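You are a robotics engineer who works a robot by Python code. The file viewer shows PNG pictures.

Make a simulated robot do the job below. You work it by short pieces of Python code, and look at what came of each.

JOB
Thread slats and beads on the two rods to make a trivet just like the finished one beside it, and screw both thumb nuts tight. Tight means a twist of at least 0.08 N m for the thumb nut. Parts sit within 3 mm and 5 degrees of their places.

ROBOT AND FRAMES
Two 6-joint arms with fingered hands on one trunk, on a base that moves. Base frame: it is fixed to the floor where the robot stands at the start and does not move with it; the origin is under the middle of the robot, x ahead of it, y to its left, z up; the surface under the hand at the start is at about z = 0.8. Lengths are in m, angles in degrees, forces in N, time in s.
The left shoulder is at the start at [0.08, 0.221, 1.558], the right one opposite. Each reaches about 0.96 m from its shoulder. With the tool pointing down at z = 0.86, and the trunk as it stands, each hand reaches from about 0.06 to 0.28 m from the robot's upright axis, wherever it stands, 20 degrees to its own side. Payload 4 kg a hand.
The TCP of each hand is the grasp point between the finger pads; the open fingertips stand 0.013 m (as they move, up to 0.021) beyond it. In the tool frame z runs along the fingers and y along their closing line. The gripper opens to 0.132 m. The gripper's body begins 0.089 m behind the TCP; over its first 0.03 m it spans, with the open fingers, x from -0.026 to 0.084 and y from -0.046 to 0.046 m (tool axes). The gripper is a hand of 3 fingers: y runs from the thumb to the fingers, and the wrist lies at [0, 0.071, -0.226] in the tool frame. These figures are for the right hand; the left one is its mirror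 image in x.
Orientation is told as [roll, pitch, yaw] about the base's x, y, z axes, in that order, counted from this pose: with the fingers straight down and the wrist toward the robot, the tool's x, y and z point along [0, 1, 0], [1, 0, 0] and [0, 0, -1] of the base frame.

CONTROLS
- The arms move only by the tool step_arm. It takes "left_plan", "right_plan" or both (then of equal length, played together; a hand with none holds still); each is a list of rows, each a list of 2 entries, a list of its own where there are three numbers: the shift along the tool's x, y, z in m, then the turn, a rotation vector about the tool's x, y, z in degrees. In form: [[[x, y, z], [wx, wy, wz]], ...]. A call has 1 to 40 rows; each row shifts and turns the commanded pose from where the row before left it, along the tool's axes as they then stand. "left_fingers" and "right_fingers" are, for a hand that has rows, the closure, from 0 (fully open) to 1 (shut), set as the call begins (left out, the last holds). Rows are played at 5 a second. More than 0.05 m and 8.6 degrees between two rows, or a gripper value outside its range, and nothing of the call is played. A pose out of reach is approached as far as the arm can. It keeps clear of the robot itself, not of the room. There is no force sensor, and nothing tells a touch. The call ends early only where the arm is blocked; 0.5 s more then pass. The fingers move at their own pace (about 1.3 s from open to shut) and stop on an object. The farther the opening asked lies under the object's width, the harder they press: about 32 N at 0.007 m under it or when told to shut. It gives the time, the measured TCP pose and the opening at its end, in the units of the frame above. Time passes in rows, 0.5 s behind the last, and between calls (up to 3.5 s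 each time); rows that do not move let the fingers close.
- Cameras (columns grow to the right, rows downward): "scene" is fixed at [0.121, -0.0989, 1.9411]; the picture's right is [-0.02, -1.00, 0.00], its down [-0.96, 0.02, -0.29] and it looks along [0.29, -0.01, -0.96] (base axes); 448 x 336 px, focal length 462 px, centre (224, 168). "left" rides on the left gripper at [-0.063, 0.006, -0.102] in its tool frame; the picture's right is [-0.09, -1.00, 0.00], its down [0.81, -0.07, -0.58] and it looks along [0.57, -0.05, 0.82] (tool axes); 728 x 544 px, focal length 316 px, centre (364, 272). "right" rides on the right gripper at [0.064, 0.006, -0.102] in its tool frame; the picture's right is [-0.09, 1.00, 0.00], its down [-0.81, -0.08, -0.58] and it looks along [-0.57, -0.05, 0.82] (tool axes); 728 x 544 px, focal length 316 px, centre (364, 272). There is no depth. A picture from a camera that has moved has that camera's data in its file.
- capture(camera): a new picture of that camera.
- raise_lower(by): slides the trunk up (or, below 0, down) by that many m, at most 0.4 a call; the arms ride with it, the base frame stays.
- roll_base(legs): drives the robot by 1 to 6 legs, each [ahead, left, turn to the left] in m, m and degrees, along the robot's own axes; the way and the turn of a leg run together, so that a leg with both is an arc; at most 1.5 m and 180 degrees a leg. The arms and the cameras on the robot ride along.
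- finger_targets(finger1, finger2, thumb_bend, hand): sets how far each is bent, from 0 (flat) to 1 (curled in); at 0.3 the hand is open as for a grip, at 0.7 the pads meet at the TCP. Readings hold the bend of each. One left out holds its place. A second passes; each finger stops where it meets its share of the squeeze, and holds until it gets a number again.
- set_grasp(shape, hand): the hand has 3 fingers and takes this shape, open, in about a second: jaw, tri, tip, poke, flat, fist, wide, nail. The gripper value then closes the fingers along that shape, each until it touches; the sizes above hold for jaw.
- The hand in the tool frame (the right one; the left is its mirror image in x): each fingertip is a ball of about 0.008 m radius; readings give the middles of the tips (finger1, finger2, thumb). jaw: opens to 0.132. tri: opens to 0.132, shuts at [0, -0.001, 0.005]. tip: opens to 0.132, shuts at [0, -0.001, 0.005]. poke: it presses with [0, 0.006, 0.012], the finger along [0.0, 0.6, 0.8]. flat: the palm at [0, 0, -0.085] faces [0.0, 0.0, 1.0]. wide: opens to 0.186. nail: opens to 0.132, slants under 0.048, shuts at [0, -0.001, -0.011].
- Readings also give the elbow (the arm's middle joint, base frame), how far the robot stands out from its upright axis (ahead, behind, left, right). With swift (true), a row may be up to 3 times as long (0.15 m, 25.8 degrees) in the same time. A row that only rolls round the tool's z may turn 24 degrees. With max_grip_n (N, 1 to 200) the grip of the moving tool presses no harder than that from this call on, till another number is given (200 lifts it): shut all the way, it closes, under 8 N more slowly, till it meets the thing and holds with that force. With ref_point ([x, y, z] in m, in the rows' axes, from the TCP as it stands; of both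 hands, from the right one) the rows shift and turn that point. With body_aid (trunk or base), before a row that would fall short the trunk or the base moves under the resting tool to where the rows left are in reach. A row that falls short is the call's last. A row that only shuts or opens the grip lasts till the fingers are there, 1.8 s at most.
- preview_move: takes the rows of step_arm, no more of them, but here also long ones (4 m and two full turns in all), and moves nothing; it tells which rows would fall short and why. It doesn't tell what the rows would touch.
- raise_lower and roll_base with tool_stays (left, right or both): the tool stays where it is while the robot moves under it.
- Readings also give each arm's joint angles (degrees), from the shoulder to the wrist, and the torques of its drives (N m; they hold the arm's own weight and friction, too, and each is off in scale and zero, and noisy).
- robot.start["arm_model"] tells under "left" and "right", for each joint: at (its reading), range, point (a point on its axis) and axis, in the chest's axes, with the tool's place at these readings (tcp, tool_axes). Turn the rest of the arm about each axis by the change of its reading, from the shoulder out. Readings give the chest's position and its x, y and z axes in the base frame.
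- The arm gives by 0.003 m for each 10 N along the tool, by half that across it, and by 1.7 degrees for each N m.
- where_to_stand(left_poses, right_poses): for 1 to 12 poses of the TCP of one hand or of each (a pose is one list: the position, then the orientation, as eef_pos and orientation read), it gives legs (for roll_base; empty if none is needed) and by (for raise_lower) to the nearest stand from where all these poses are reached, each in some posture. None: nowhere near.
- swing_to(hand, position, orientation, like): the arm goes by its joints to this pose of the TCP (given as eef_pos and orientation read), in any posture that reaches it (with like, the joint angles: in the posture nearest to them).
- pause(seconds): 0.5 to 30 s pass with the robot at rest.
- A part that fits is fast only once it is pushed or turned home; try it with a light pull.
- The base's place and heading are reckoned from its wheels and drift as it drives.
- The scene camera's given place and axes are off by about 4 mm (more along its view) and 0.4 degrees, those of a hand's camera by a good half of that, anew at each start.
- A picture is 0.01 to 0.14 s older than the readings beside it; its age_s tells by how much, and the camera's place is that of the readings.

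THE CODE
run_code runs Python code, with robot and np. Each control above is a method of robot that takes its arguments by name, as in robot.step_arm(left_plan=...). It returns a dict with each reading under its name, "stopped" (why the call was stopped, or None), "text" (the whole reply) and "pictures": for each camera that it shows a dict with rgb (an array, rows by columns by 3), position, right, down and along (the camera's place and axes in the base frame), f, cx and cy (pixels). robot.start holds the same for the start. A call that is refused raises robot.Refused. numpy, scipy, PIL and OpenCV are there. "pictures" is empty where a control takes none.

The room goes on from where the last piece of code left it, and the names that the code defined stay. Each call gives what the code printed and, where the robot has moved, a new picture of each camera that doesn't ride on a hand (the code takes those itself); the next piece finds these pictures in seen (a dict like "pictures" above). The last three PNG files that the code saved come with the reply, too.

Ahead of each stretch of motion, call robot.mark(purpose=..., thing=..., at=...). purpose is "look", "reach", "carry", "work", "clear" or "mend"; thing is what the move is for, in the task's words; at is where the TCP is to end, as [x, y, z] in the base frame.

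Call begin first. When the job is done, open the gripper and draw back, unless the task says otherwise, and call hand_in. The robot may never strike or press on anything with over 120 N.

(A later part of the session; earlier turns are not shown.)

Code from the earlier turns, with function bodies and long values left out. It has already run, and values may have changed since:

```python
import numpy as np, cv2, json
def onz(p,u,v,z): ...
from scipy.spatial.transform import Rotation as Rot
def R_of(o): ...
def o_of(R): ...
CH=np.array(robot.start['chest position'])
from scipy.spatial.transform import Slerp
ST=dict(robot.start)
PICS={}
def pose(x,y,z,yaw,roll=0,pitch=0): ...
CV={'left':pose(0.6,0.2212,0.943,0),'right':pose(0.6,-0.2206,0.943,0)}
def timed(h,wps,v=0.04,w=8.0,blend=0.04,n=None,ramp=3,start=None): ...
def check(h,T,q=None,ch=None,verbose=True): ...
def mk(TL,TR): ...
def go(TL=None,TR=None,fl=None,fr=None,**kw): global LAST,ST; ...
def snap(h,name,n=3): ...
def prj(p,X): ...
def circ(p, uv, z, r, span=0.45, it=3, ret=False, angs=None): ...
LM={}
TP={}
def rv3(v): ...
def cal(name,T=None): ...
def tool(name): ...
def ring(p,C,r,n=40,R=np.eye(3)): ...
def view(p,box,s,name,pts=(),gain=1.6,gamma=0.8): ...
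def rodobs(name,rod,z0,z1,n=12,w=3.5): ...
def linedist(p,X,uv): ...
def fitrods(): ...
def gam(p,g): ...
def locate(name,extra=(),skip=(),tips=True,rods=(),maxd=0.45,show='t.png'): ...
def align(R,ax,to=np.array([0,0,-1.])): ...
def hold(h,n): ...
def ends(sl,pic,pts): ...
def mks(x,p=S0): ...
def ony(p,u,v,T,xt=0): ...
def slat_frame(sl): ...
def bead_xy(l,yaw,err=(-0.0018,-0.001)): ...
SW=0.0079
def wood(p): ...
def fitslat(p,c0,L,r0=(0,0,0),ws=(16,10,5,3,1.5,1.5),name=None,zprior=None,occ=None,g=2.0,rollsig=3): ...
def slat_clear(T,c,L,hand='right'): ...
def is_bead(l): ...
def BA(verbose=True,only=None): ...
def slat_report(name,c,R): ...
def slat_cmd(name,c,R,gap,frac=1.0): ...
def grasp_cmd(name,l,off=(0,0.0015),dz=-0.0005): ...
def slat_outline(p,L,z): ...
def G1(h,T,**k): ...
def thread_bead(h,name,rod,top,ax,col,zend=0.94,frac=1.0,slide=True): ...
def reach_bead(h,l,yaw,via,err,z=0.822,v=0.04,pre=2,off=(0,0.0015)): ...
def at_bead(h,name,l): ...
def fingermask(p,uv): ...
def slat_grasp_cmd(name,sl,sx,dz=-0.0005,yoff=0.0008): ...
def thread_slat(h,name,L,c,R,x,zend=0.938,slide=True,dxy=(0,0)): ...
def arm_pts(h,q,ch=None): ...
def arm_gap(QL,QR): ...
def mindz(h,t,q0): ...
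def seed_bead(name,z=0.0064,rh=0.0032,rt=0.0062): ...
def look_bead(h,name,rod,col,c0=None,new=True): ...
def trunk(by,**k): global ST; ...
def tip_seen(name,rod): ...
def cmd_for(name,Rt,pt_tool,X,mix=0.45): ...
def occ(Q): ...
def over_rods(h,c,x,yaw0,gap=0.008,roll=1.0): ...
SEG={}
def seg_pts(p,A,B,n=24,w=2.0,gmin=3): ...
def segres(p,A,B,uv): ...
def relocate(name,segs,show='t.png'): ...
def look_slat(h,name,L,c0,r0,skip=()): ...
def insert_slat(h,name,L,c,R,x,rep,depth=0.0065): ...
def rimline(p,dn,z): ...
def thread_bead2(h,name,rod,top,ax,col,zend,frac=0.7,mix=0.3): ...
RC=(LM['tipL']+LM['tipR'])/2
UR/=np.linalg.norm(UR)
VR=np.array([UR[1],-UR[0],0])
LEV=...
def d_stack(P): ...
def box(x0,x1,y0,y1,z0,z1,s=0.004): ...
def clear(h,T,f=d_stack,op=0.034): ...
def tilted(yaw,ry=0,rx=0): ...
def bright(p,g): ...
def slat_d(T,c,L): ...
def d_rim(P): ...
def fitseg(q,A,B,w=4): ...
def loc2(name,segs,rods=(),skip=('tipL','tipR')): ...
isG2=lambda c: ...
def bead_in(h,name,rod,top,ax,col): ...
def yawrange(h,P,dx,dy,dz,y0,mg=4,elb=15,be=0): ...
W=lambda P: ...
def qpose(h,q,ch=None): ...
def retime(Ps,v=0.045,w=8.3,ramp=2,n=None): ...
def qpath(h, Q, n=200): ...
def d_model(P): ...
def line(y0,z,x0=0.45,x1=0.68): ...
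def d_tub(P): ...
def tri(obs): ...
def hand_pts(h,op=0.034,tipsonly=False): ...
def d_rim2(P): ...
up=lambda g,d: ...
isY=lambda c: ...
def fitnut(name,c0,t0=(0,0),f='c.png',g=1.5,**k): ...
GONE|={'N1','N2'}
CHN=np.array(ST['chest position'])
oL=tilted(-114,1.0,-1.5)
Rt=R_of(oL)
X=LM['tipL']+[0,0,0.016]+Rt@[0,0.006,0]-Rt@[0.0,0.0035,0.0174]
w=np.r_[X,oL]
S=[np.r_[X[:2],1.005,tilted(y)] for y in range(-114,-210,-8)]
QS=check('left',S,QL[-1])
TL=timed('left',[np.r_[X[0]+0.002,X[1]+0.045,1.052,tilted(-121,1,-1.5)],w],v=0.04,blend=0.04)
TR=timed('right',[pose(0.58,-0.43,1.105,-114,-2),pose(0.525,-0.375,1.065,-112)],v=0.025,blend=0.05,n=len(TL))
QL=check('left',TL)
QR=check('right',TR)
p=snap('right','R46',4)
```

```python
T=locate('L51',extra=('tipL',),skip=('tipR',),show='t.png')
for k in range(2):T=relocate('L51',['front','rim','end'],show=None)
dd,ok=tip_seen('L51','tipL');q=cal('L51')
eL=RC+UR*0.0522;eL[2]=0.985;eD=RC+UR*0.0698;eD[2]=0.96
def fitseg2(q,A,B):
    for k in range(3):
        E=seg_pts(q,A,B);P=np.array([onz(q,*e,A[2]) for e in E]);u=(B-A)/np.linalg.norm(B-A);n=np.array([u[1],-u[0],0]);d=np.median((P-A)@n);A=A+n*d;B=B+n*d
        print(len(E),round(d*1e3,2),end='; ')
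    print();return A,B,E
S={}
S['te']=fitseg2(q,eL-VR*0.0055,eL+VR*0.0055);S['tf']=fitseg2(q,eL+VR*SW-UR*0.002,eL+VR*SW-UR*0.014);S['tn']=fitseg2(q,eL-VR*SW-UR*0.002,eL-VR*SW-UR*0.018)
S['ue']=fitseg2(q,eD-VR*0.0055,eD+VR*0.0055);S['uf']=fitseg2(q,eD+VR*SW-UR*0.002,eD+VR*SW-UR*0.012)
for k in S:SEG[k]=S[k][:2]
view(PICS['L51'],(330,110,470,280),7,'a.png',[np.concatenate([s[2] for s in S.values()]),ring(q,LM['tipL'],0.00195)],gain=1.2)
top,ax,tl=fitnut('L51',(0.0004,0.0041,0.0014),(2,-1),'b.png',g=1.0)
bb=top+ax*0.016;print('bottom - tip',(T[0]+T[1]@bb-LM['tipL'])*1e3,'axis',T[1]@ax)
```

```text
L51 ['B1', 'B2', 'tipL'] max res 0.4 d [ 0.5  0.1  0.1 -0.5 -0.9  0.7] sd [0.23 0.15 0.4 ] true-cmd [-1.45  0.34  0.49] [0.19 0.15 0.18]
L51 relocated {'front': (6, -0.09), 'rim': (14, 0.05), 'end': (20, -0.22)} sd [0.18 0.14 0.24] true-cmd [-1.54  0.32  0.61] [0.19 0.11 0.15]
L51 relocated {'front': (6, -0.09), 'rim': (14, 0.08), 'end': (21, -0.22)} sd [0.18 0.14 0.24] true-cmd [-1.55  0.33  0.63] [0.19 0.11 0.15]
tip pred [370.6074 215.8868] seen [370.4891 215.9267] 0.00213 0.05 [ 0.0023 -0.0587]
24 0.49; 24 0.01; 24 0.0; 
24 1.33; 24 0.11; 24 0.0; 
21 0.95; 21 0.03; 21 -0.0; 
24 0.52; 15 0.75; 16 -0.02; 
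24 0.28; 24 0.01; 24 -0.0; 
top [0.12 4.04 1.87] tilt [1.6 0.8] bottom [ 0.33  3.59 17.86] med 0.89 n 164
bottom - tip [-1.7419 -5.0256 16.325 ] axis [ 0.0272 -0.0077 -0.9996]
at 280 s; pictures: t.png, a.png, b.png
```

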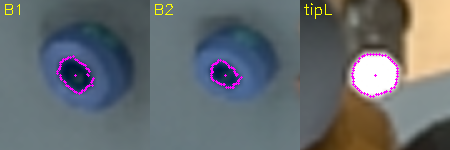

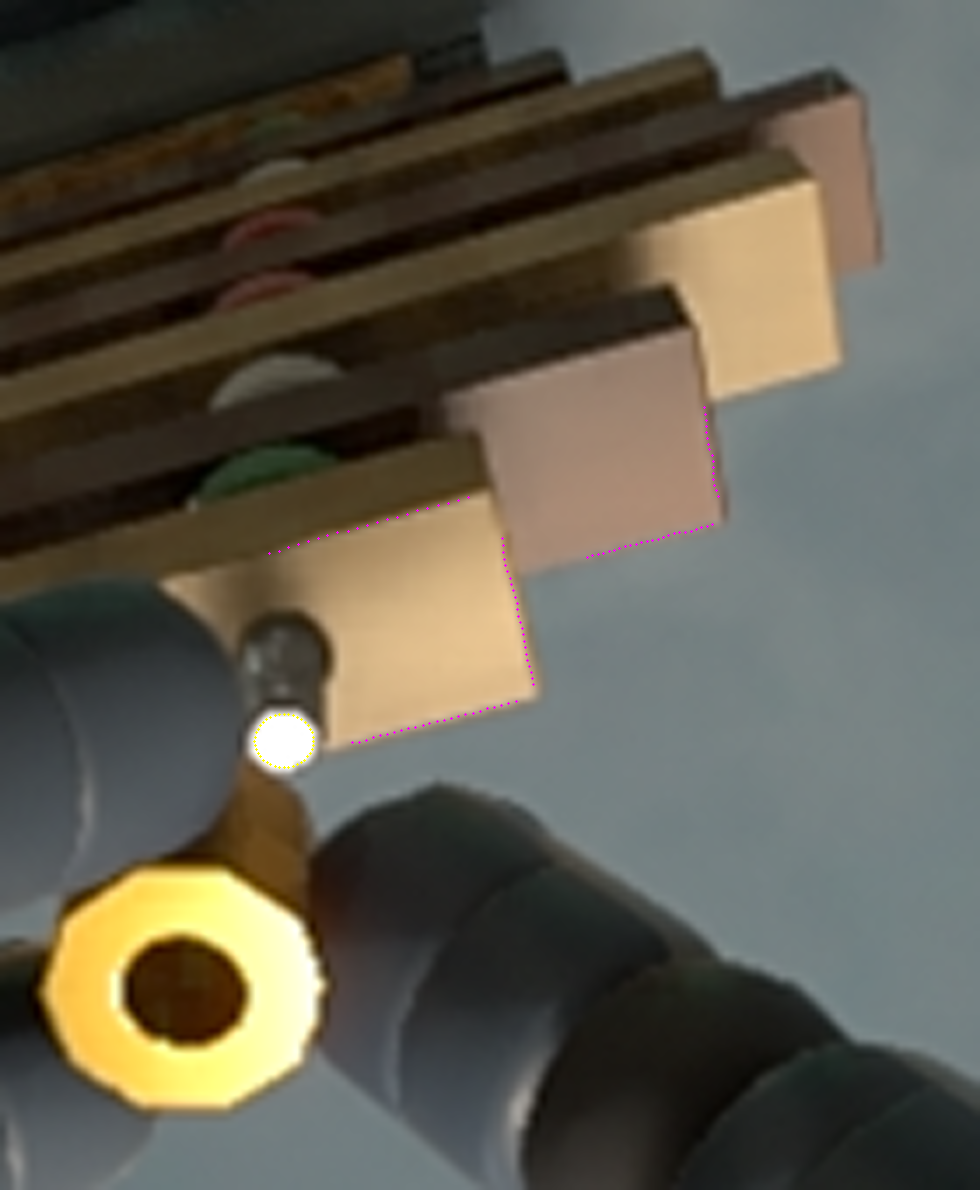

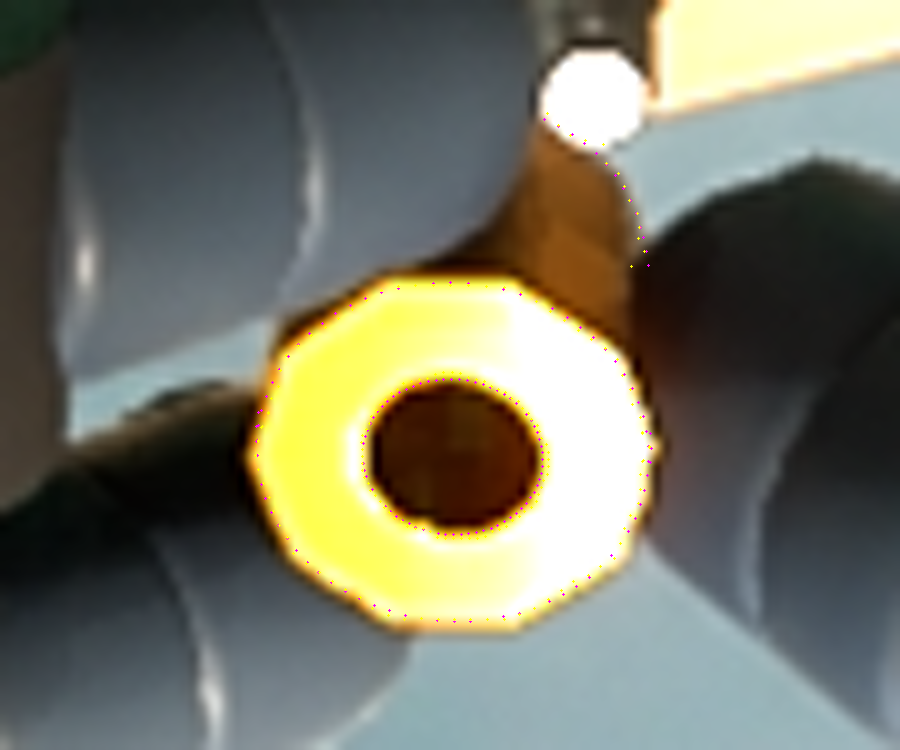

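```python
T=locate('R46',show=None);T=relocate('R46',['front','rim'],show=None)
def edges(C=RC):
    P=[]
    for z0,z1,hl,hw in LEV[1:]:
        P+=[C*[1,1,0]+UR*s*hl+VR*t*hw+[0,0,z] for s in(-1,1) for t in(-1,1) for z in(z0,z1)]
    return np.array(P)
q=cal('R46');view(PICS['R46'],(100,240,300,430),6,'a.png',[prj(q,edges()),prj(q,LM['tipL'])],gain=1.5)
q=cal('L51');view(PICS['L51'],(330,110,470,240),9,'b.png',[prj(q,edges()),ring(q,LM['tipL']*[1,1,0]+[0,0,0.985],0.0035),ring(q,LM['tipL']*[1,1,0]+[0,0,0.985],0.0026)],gain=1.5)
```

```text
R46 ['B2', 'tipL'] max res 0.6 d [-0.2  0.4  0.8  1.1  1.4 -0.9] sd [0.33 0.37 0.39] true-cmd [-2.13 -2.17  1.98] [ 0.28  0.28 -0.02]
R46 relocated {'rim': (10, -0.06)} sd [0.43 0.44 0.37] true-cmd [-1.91 -2.    1.49] [0.28 0.42 0.05]
at 280 s; pictures: a.png, b.png
```

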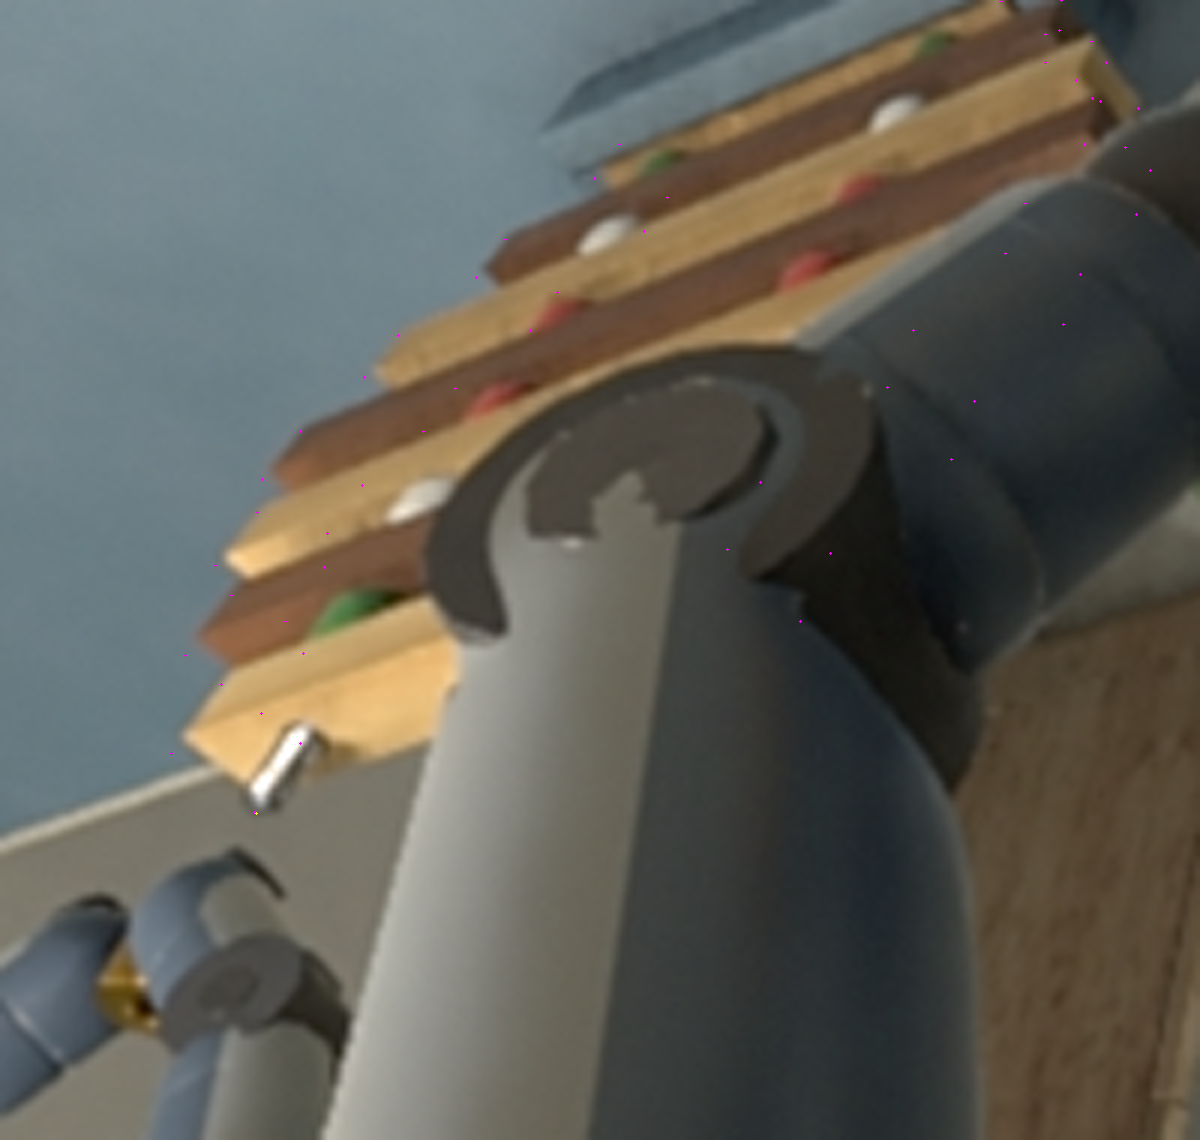

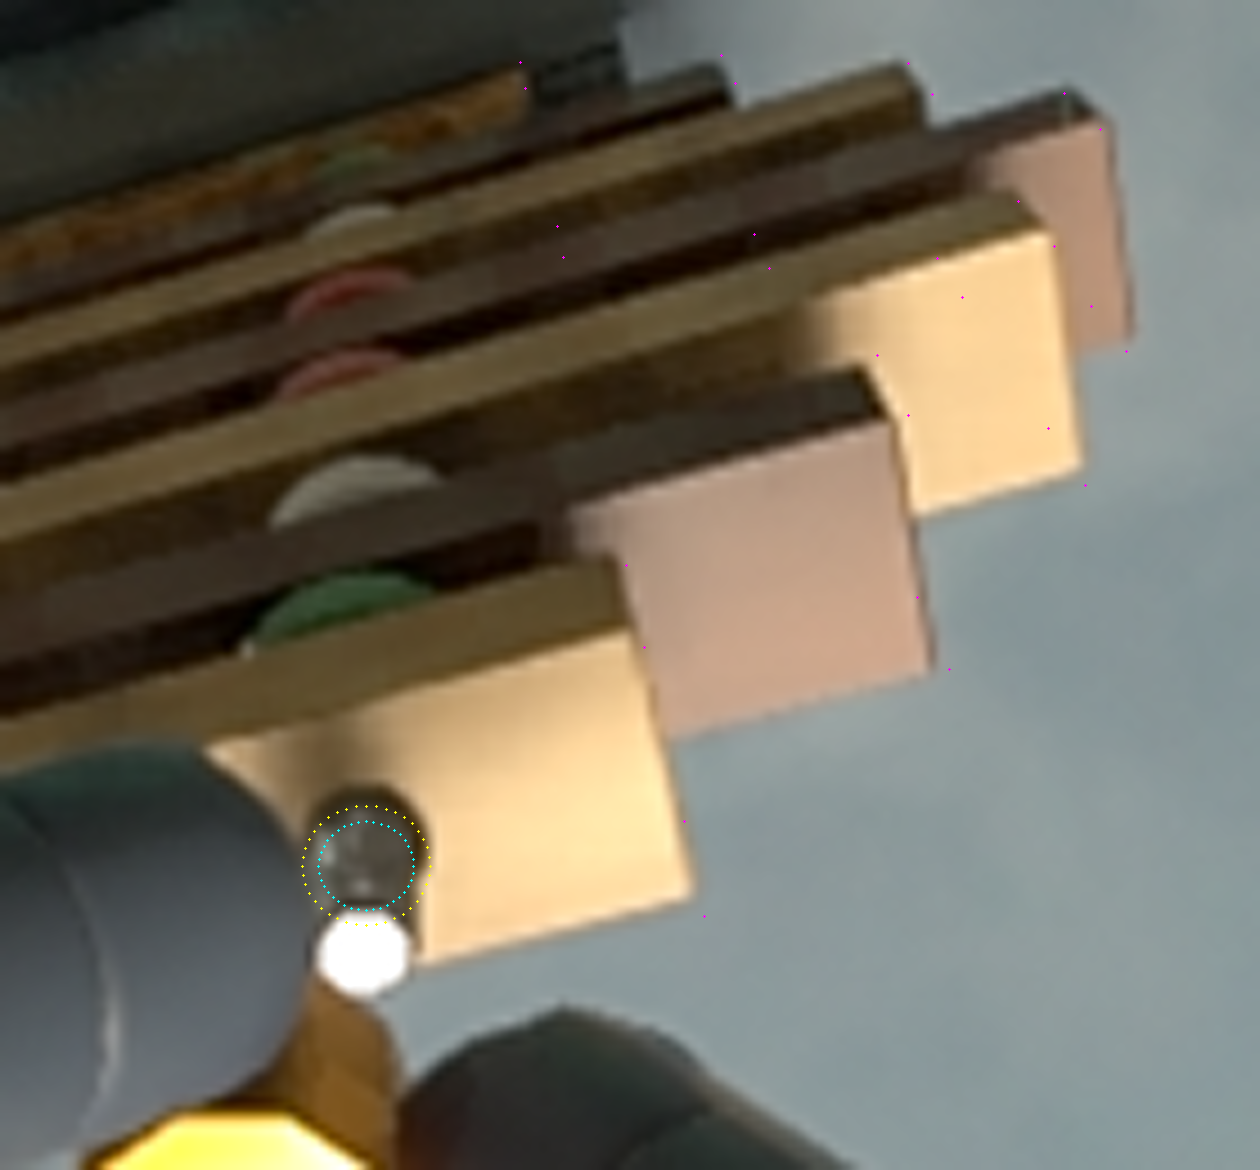

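```python
SEGS=['front','rim','te','tf','tn','uf']
axN=rv3(np.radians([1.9,-0.4,0]))@[0,0,1.];topN=np.array([0.0002,0.00406,0.0017]);bbN=topN+axN*0.016
T=TP['L51'];Rt=align(T[1],axN);w=cmd_for('L51',Rt,bbN,LM['tipL']+[0,0,0.0028],0.0);print(w-CV['left'])
w0=w.copy();w0[2]+=0.004
G1('left',timed('left',[w0,w],v=0.005,w=2,ramp=1,blend=0.002))
p=snap('left','L52',6);T=loc2('L52',SEGS)
print('bottom - tip',(T[0]+T[1]@bbN-LM['tipL'])*1e3,'axis',T[1]@axN)
top,ax,tl=fitnut('L52',topN,(2,-0.4),'b.png',g=1.0)
view(p,(310,150,450,290),6,'a.png',gain=1.2)
```

```text
[ 0.0021  0.005  -0.0137 -0.4213 -0.5335  0.0103]
left cmd [   0.4663   -0.1239    1.0155    0.579    -2.0334 -114.0028] err mm [-1.1  0.3  1.1] deg [ 0.1 -0.4  0.1] w 0.0025 q [-48.5, 24.4, 0.0, 70.1, -36.6, -107.8, -72.3]
t 281.0 chest [0.0027, -0.0022, 1.5823] stopped None
L52 ['B1', 'B2'] max res 0.1 d [-0.  -0.2  0.1 -0.5  0.1 -0. ] sd [0.31 0.39 0.45] true-cmd [-0.89 -0.03  1.16] [ 0.06 -0.36  0.15]
L52 relocated {'front': (6, -0.13), 'rim': (13, 0.14), 'te': (16, -0.27), 'tn': (9, 0.29), 'uf': (24, -0.17)} sd [0.15 0.15 0.28] true-cmd [-1.07 -0.96  1.2 ] [ 0.18 -0.37  0.17]
L52 relocated {'front': (6, -0.14), 'rim': (13, 0.13), 'te': (19, -0.26), 'tn': (8, -0.07), 'uf': (24, -0.03)} sd [0.15 0.14 0.28] true-cmd [-1.15 -0.99  1.16] [ 0.18 -0.38  0.17]
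L52 relocated {'front': (6, -0.14), 'rim': (13, 0.13), 'te': (19, -0.25), 'tn': (8, -0.07), 'uf': (24, -0.03)} sd [0.15 0.14 0.28] true-cmd [-1.16 -0.99  1.15] [ 0.18 -0.38  0.17]
bottom - tip [ 0.5416 -1.327   3.3082] axis [ 0.0086 -0.0003 -1.    ]
top [0.38 4.04 2.32] tilt [1.8 1.5] bottom [ 0.81  3.55 18.31] med 0.96 n 165
at 281 s; pictures: scene, b.png, a.png
```

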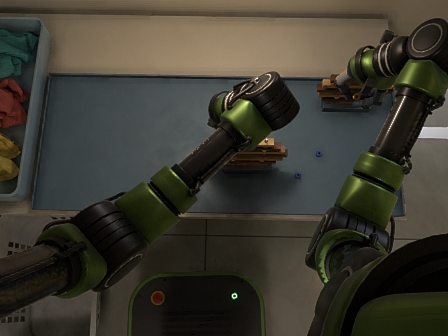

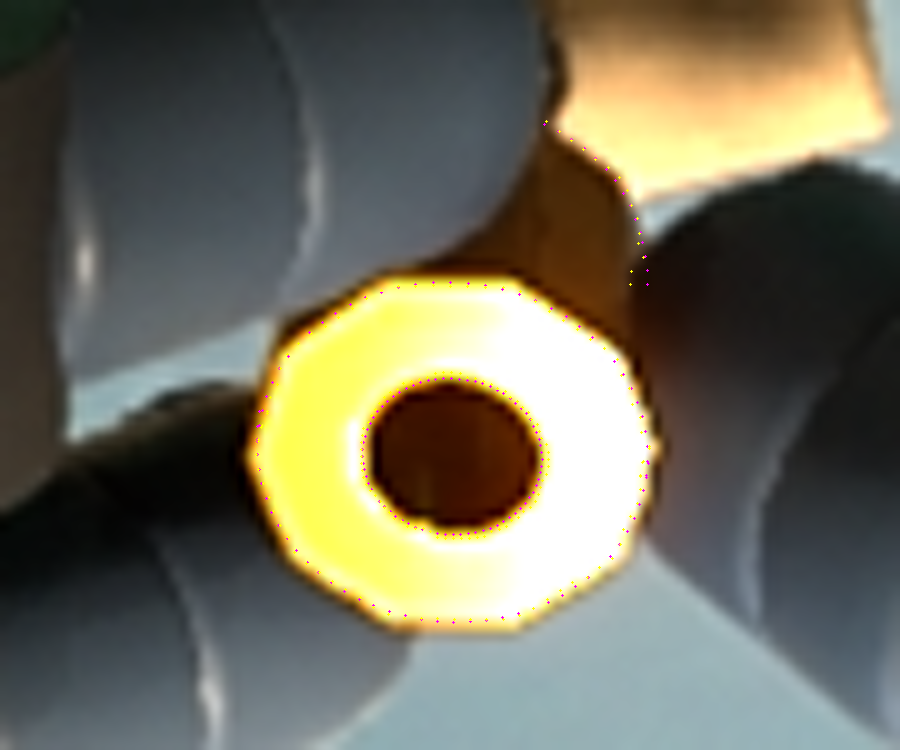

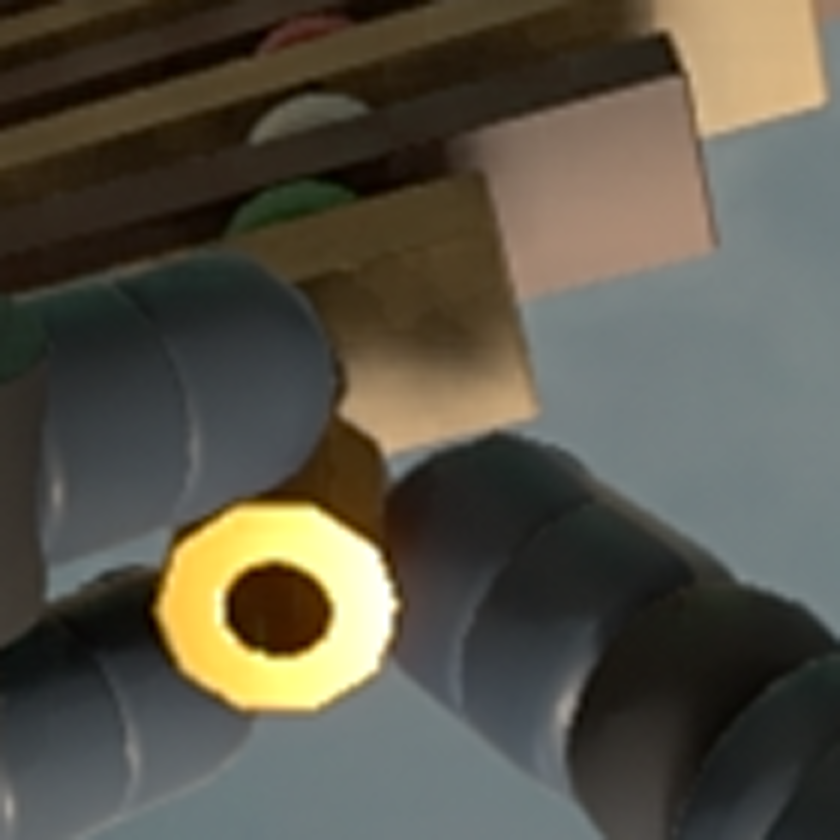

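```python
SEG['le']=fitseg2(cal('L51'),RC*[1,1,0]+UR*0.083+[0,0,0.935]-VR*0.001,RC*[1,1,0]+UR*0.083+[0,0,0.935]+VR*0.007)[:2]
SEG['ue']=fitseg2(cal('L51'),eD-UR*0.001,eD+VR*0.007-UR*0.001)[:2]
SEGS=['front','rim','te','tf','tn','uf','ue','le','end']
for k in range(2):T=relocate('L52',SEGS,show=None)
q=cal('L52');view(PICS['L52'],(340,115,470,245),9,'a.png',[np.concatenate([prj(q,np.linspace(*SEG[k],12)) for k in SEGS[2:]]),ring(q,LM['tipL']*[1,1,0]+[0,0,0.985],0.0026)],gain=1.2)
topN=np.array([0.0003,0.00404,0.0021]);bbN=np.array([0.00055,0.00355,0.0181]);axN=(bbN-topN)/np.linalg.norm(bbN-topN)
print('bottom - tip',(T[0]+T[1]@bbN-LM['tipL'])*1e3,'axis',T[1]@axN)
```

```text
24 0.26; 24 0.02; 24 -0.01; 
24 0.28; 24 0.0; 24 0.0; 
L52 relocated {'front': (6, -0.09), 'rim': (13, 0.05), 'te': (18, -0.88), 'tn': (8, -0.09), 'uf': (24, -0.05), 'ue': (20, 0.56), 'le': (24, 0.29), 'end': (24, -0.16)} sd [0.15 0.13 0.26] true-cmd [-1.21 -0.7   1.37] [ 0.18 -0.38  0.2 ]
L52 relocated {'front': (6, -0.07), 'rim': (13, 0.05), 'te': (17, -0.88), 'tn': (8, -0.16), 'uf': (24, -0.1), 'ue': (24, 0.54), 'le': (24, 0.27), 'end': (24, -0.13)} sd [0.15 0.14 0.27] true-cmd [-1.18 -0.69  1.38] [ 0.18 -0.37  0.2 ]
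bottom - tip [ 0.9359 -1.2406  3.1381] axis [ 0.0281 -0.0116 -0.9995]
at 281 s; pictures: a.png
```

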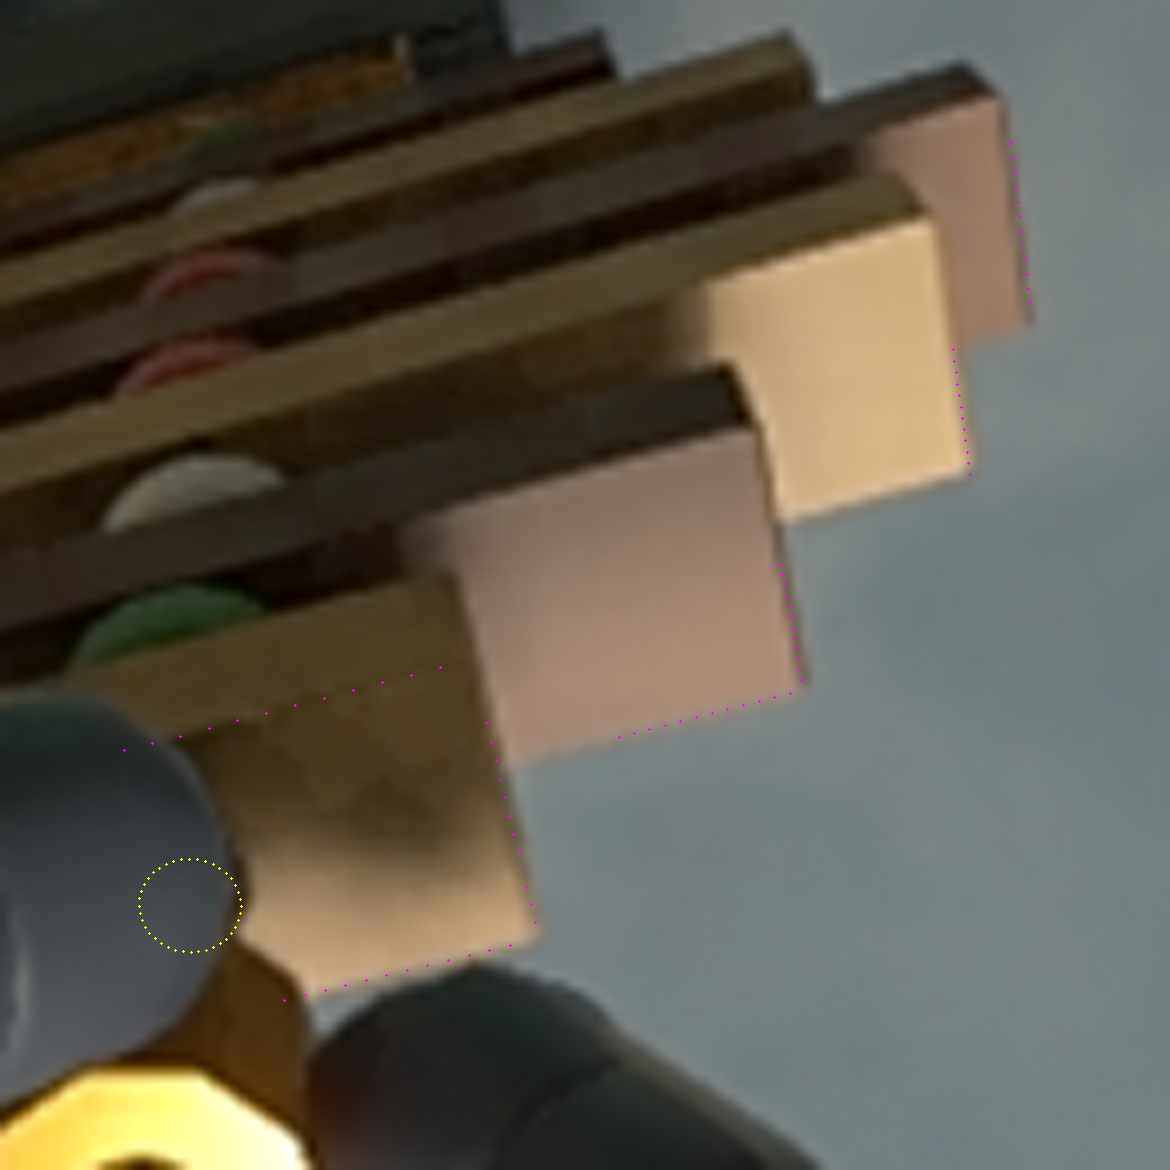

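```python
T=TP['L52'];Rt=Slerp([0,1],Rot.from_matrix([T[1],align(T[1],axN)]))(0.6).as_matrix()
w1=cmd_for('L52',Rt,bbN,LM['tipL']+[0,0,0.0018],0.0);w2=w1.copy();w2[2]-=0.005;print(w1-CV['left'])
G1('left',np.r_[timed('left',[w1],v=0.0015,w=1,ramp=0.6),timed('left',[w2],v=0.0015,ramp=0.6,start=w1)])
def nut_state(h,name,rod,top,f='b.png',g=1.0,t0=(2,0.5)):
    p=snap(h,name,4);import io,contextlib
    with contextlib.redirect_stdout(io.StringIO()): T=loc2(name,SEGS)
    c=p['cmd'];t,a,tl=fitnut(name,top,t0,f,g=g)
    print(name,'true-cmd',((T[0]-c[:3])*1e3).round(2),'top px',prj(tool(name),t).round(2),'bottom-tip',((T[0]+T[1]@(t+a*0.016)-LM[rod])*1e3).round(2),'axis',(T[1]@a).round(3),'tips',np.array(ST[h+'_fingertips'])[:,1:].ravel())
    return t,a
print(prj(tool('L52'),top))
t,a=nut_state('left','L53','tipL',topN)
p=snap('right','R47',6);view(p,(90,340,190,440),10,'a.png',gain=1.5)
```

```text
[-0.0006  0.0011 -0.0013 -1.0451 -0.0242  0.0316]
left cmd [   0.4657   -0.1227    1.0092   -0.4662   -2.0576 -113.9712] err mm [-0.6  0.2  1. ] deg [-0.4 -0.2  0.2] w 0.0031 q [-48.2, 24.8, 0.0, 68.5, -35.7, -107.4, -72.3]
t 282.5 chest [0.0026, -0.0021, 1.5823] stopped None
[356.2323 251.79  ]
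top [0.55 3.89 2.19] tilt [ 1.3 -0.2] bottom [ 0.5   3.53 18.18] med 0.93 n 163
L53 true-cmd [-1.94 -1.    1.63] top px [356.58 252.38] bottom-tip [-0.86 -0.37 -3.01] axis [-0.013 -0.01  -1.   ] tips [ 0.0093  0.005   0.0115  0.0051 -0.0102  0.0043]
at 282 s; pictures: scene, b.png, a.png
```

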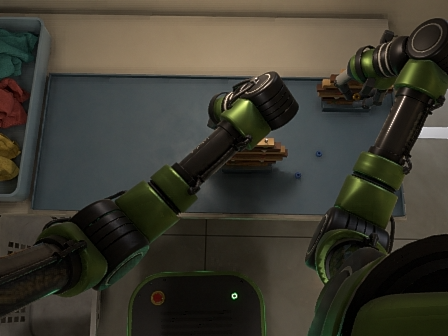

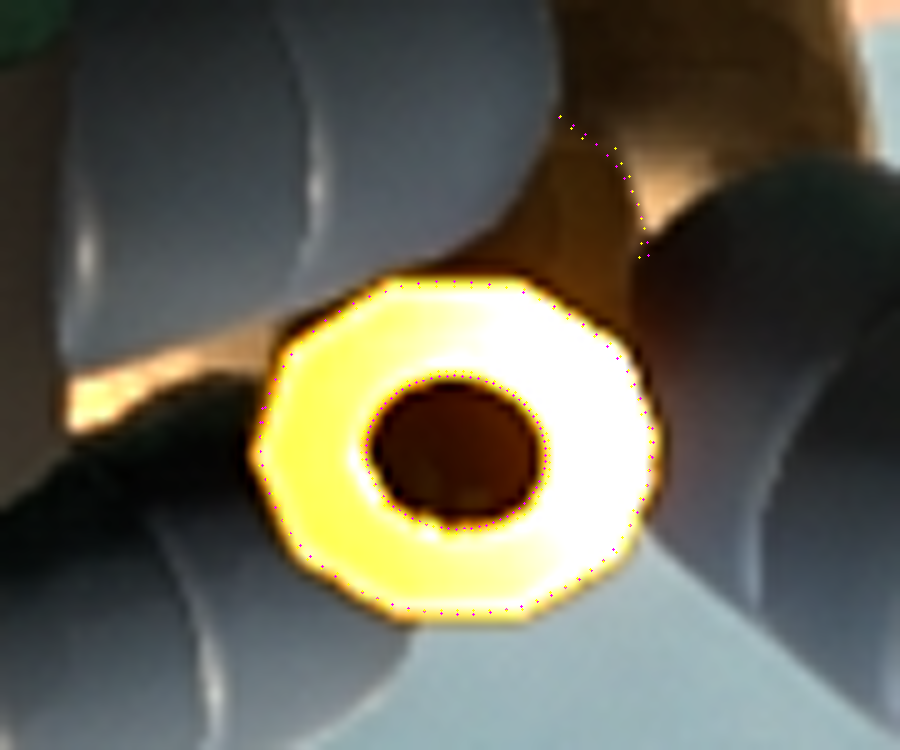

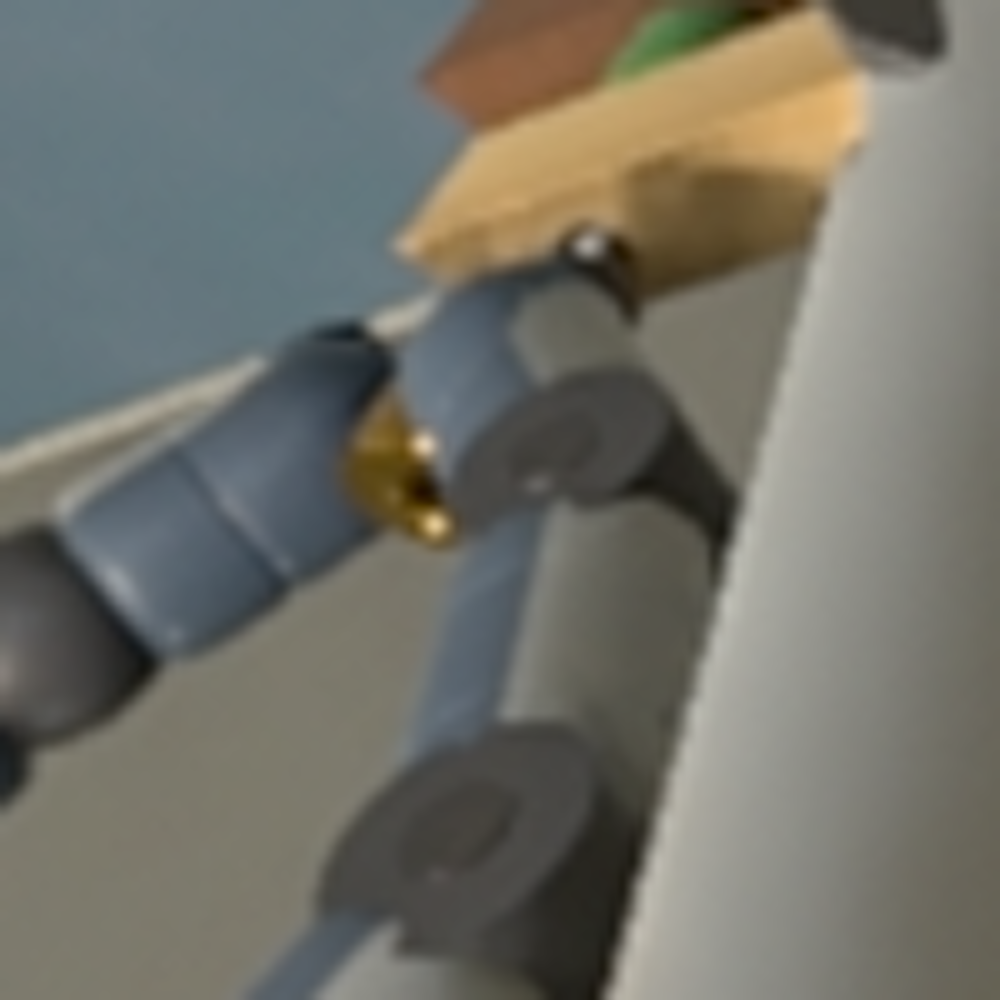

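```python
def turn_about(c,N,dyaw,dz,dxy=(0,0)):
    R0=R_of(c[3:]);X=c[:3]+R0@N;R=rv3(np.radians([0,0,dyaw]))@R0;o=o_of(R);o[2]+=360*np.round((c[5]+dyaw-o[2])/360)
    return np.r_[X-R@N+[dxy[0],dxy[1],dz],o]
c=CV['left'].copy();N=np.array([0.0005,0.0037,0.010])
ang=np.cumsum([0,3,6,8.4,8.4,8.4,8.4,8.4,8.4,8.4,8.4,8.4,6,3]);print(ang[-1])
TL=np.array([turn_about(c,N,-a,-0.0012*min(1,(i+1)/2)-0.001*a/ang[-1],np.array([0.0005,0.0002])*min(1,(i+1)/2)) for i,a in enumerate(ang)])
check('left',TL)
robot.mark(purpose='work',thing='thumb nut',at=[0.465,-0.125,1.004])
G1('left',TL)
SEGS=['front','rim','te','tf','tn','uf','ue','le','end','s1','s2']
t,a=nut_state('left','L54','tipL',topN)
view(PICS['L54'],(0,0,728,544),1,'c.png',gain=1.3)
p=snap('right','R48',6);view(p,(90,340,190,440),10,'a.png',gain=1.5)
```

```text
93.60000000000001
left 14 rows; min margin 8.7 at 0 [ -48.   26.    0.   66.  -36. -106.  -73.] end [ -44.   13.    0.   85.  -11.  -62. -162.]
left cmd [   0.4687   -0.1279    1.007    -0.4662   -2.0576 -207.5712] err mm [-3.1 -0.6  0.1] deg [-0.4  0.   0.2] w 0.0032 q [-44.2, 11.7, 0.0, 86.8, -11.9, -62.0, -161.1]
t 285.8 chest [0.0024, -0.0017, 1.5824] stopped None
top [0.42 3.99 2.33] tilt [2.4 1.2] bottom [ 0.75  3.33 18.31] med 0.62 n 163
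L54 true-cmd [-3.26 -1.53  0.21] top px [356.35 251.88] bottom-tip [-1.63 -0.88 -6.78] axis [ 0.001 -0.019 -1.   ] tips [ 0.0093  0.005   0.0115  0.0051 -0.0102  0.0043]
at 286 s; pictures: scene, b.png, c.png, a.png
```

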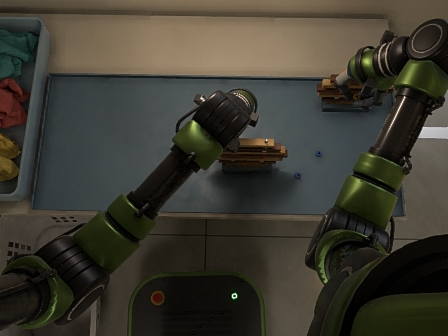

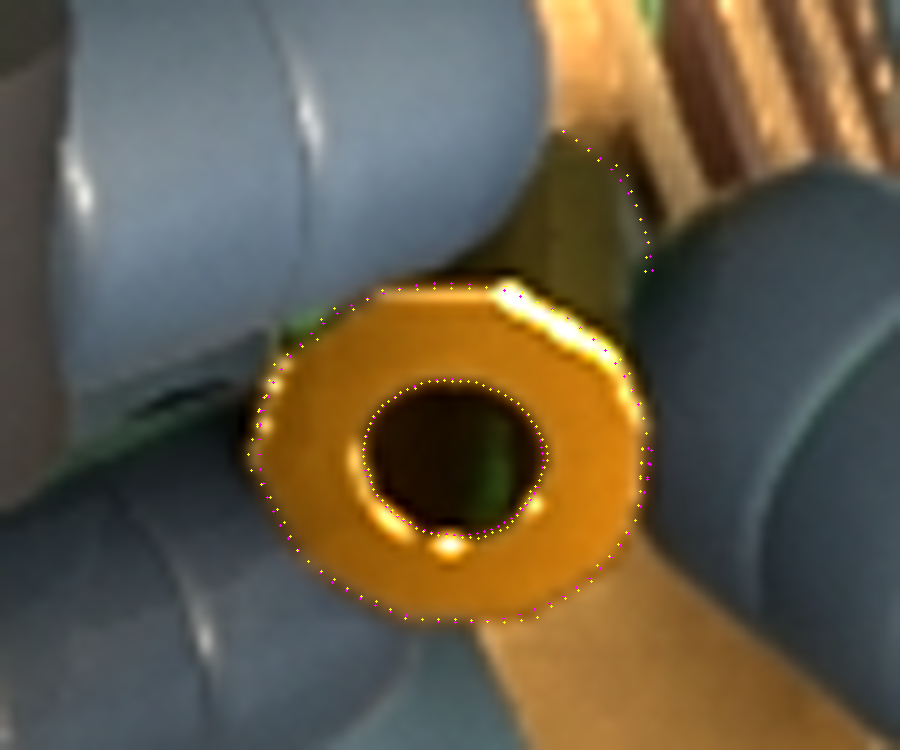

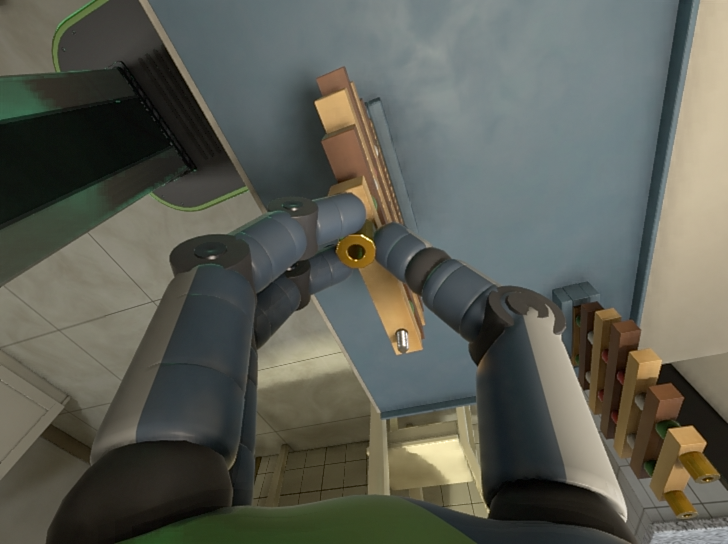

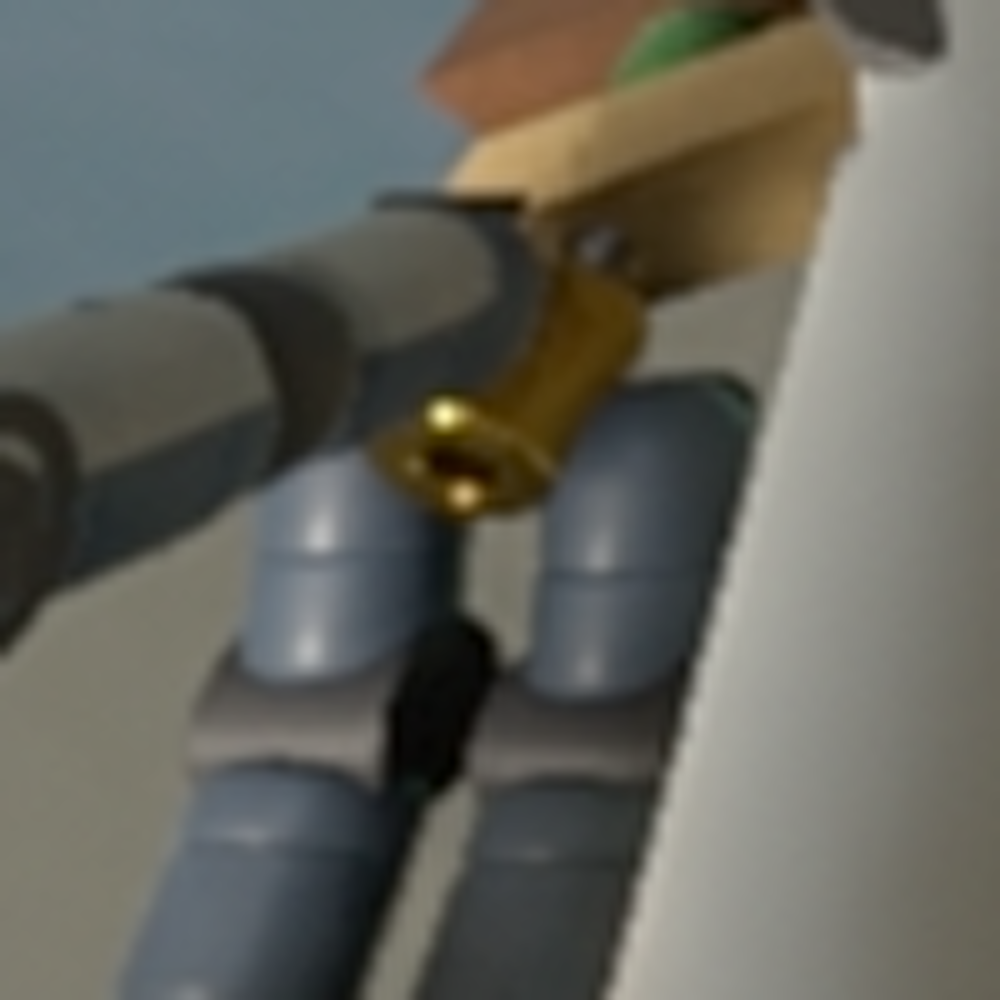

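```python
dd,ok=tip_seen('L54','tipR')
NL=np.array([0,0.0033,0.0])
def at_nut(h,rod,yaw,z,err,N=NL):
    X=LM[rod]-R_of([0,0,yaw])@N;return pose(X[0]-err[0],X[1]-err[1],z,yaw)
Y0,Y1=-111,-209
errL=lambda yaw:np.array([np.interp(yaw,[-208,-114],[-0.0026,-0.0015]),np.interp(yaw,[-208,-114],[-0.0010,-0.0008])])
c=CV['left'].copy();a0=at_nut('left','tipL',c[5],1.006,errL(c[5]))
ys=[-195,-173,-151,-129,-116,-111]
TL=np.array([c,(c+a0)/2,a0]+[at_nut('left','tipL',y,1.005,errL(y)) for y in ys]);print(TL.round(4));check('left',TL)
print(robot.preview_move(**mk(TL,None))['text'])
try: G1('left',TL,f=0.8)
except robot.Refused as e: print('refused',e)
```

```text
tip pred [406.4951 349.612 ] seen [404.7557 349.1377] 0.00202 0.1 [-0.7371  0.6608]
[[   0.4687   -0.1279    1.007    -0.4662   -2.0576 -207.5712]
 [   0.4688   -0.1279    1.0065   -0.2331   -1.0288 -207.5712]
 [   0.4688   -0.1279    1.006     0.        0.     -207.5712]
 [   0.4689   -0.1273    1.005     0.        0.     -195.    ]
 [   0.4688   -0.126     1.005     0.        0.     -173.    ]
 [   0.4681   -0.1249    1.005     0.        0.     -151.    ]
 [   0.467    -0.124     1.005     0.        0.     -129.    ]
 [   0.4663   -0.1236    1.005     0.        0.     -116.    ]
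 [   0.466    -0.1235    1.005     0.        0.     -111.    ]]
left 9 rows; min margin 7.5 at 8 [ -48.   27.    0.   63.  -37. -108.  -69.] end [ -48.   27.    0.   63.  -37. -108.  -69.]
every row is in reach
left fingertips at the last pose, as now bent (base frame): [[0.45, -0.129, 1.0], [0.471, -0.14, 1.001], [0.468, -0.115, 1.002]]
left cmd [   0.466    -0.1235    1.005     0.        0.     -111.    ] err mm [-1.8 -0.2 -0.3] deg [ 0.2 -0.3  0.2] w 0.0249 q [-49.1, 26.1, 0.0, 65.1, -37.1, -108.6, -68.3]
t 289.1 chest [0.0025, -0.0021, 1.5823] stopped None
at 289 s; pictures: scene
```

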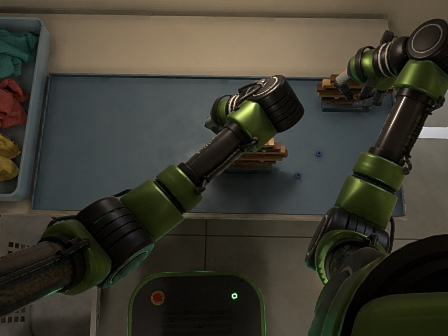

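```python
p=snap('left','L55',6);T=loc2('L55',SEGS)
t,a=nut_state('left','L55','tipL',seed_bead('L55',z=0.002,rh=0.0034),t0=(0,0))
q=cal('L55');c1,r1,e1=circ(q,prj(tool('L55'),t),1.001,0.0034,span=0.3)
for z in(1.001,1.003,1.005):print(z,(onz(q,*c1,z)-LM['tipL'])*1e3)
view(PICS['L55'],(310,160,440,290),8,'c.png',gain=1.2)
p=snap('right','R49',6);view(p,(90,340,190,440),10,'a.png',gain=1.5)
```

```text
L55 ['B1', 'B2'] max res 0.4 d [ 0.3 -0.1  0.2 -0.7 -0.5  0.4] sd [0.32 0.37 0.46] true-cmd [-1.95 -0.71 -0.02] [ 0.17 -0.27  0.19]
L55 relocated {'front': (4, -0.18), 'rim': (13, 0.11), 'te': (8, 0.15), 'tn': (12, -0.21), 'uf': (24, -0.42), 'ue': (24, -0.03), 'le': (24, 0.08), 'end': (24, -0.22), 's1': (22, 0.66), 's2': (14, 0.4)} sd [0.14 0.11 0.26] true-cmd [-1.92 -0.39  0.32] [ 0.14 -0.36  0.04]
L55 relocated {'front': (4, -0.26), 'rim': (13, 0.08), 'te': (8, 0.12), 'tn': (12, -0.24), 'uf': (24, -0.45), 'ue': (24, -0.02), 'le': (24, 0.08), 'end': (20, -0.23), 's1': (24, 0.65), 's2': (20, 0.52)} sd [0.14 0.11 0.26] true-cmd [-1.92 -0.39  0.33] [ 0.14 -0.37  0.03]
L55 relocated {'front': (4, -0.26), 'rim': (13, 0.08), 'te': (8, 0.12), 'tn': (12, -0.24), 'uf': (24, -0.44), 'ue': (24, -0.02), 'le': (24, 0.08), 'end': (20, -0.22), 's1': (24, 0.65), 's2': (20, 0.49)} sd [0.14 0.11 0.26] true-cmd [-1.92 -0.39  0.34] [ 0.14 -0.37  0.03]
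top [0.49 3.2  0.22] tilt [-0.8 -0.3] bottom [ 0.4   3.41 16.22] med 0.93 n 173
L55 true-cmd [-1.93 -0.39  0.35] top px [358.34 255.11] bottom-tip [ 0.01  0.21 -6.64] axis [-0.004 -0.008 -1.   ] tips [ 0.0221  0.0051  0.0205  0.006  -0.022   0.0051]
1.001 [ 2.5538 -0.46    5.2389]
1.003 [ 1.3407 -0.0907  7.2389]
1.005 [0.1276 0.2785 9.2389]
at 289 s; pictures: b.png, c.png, a.png
```

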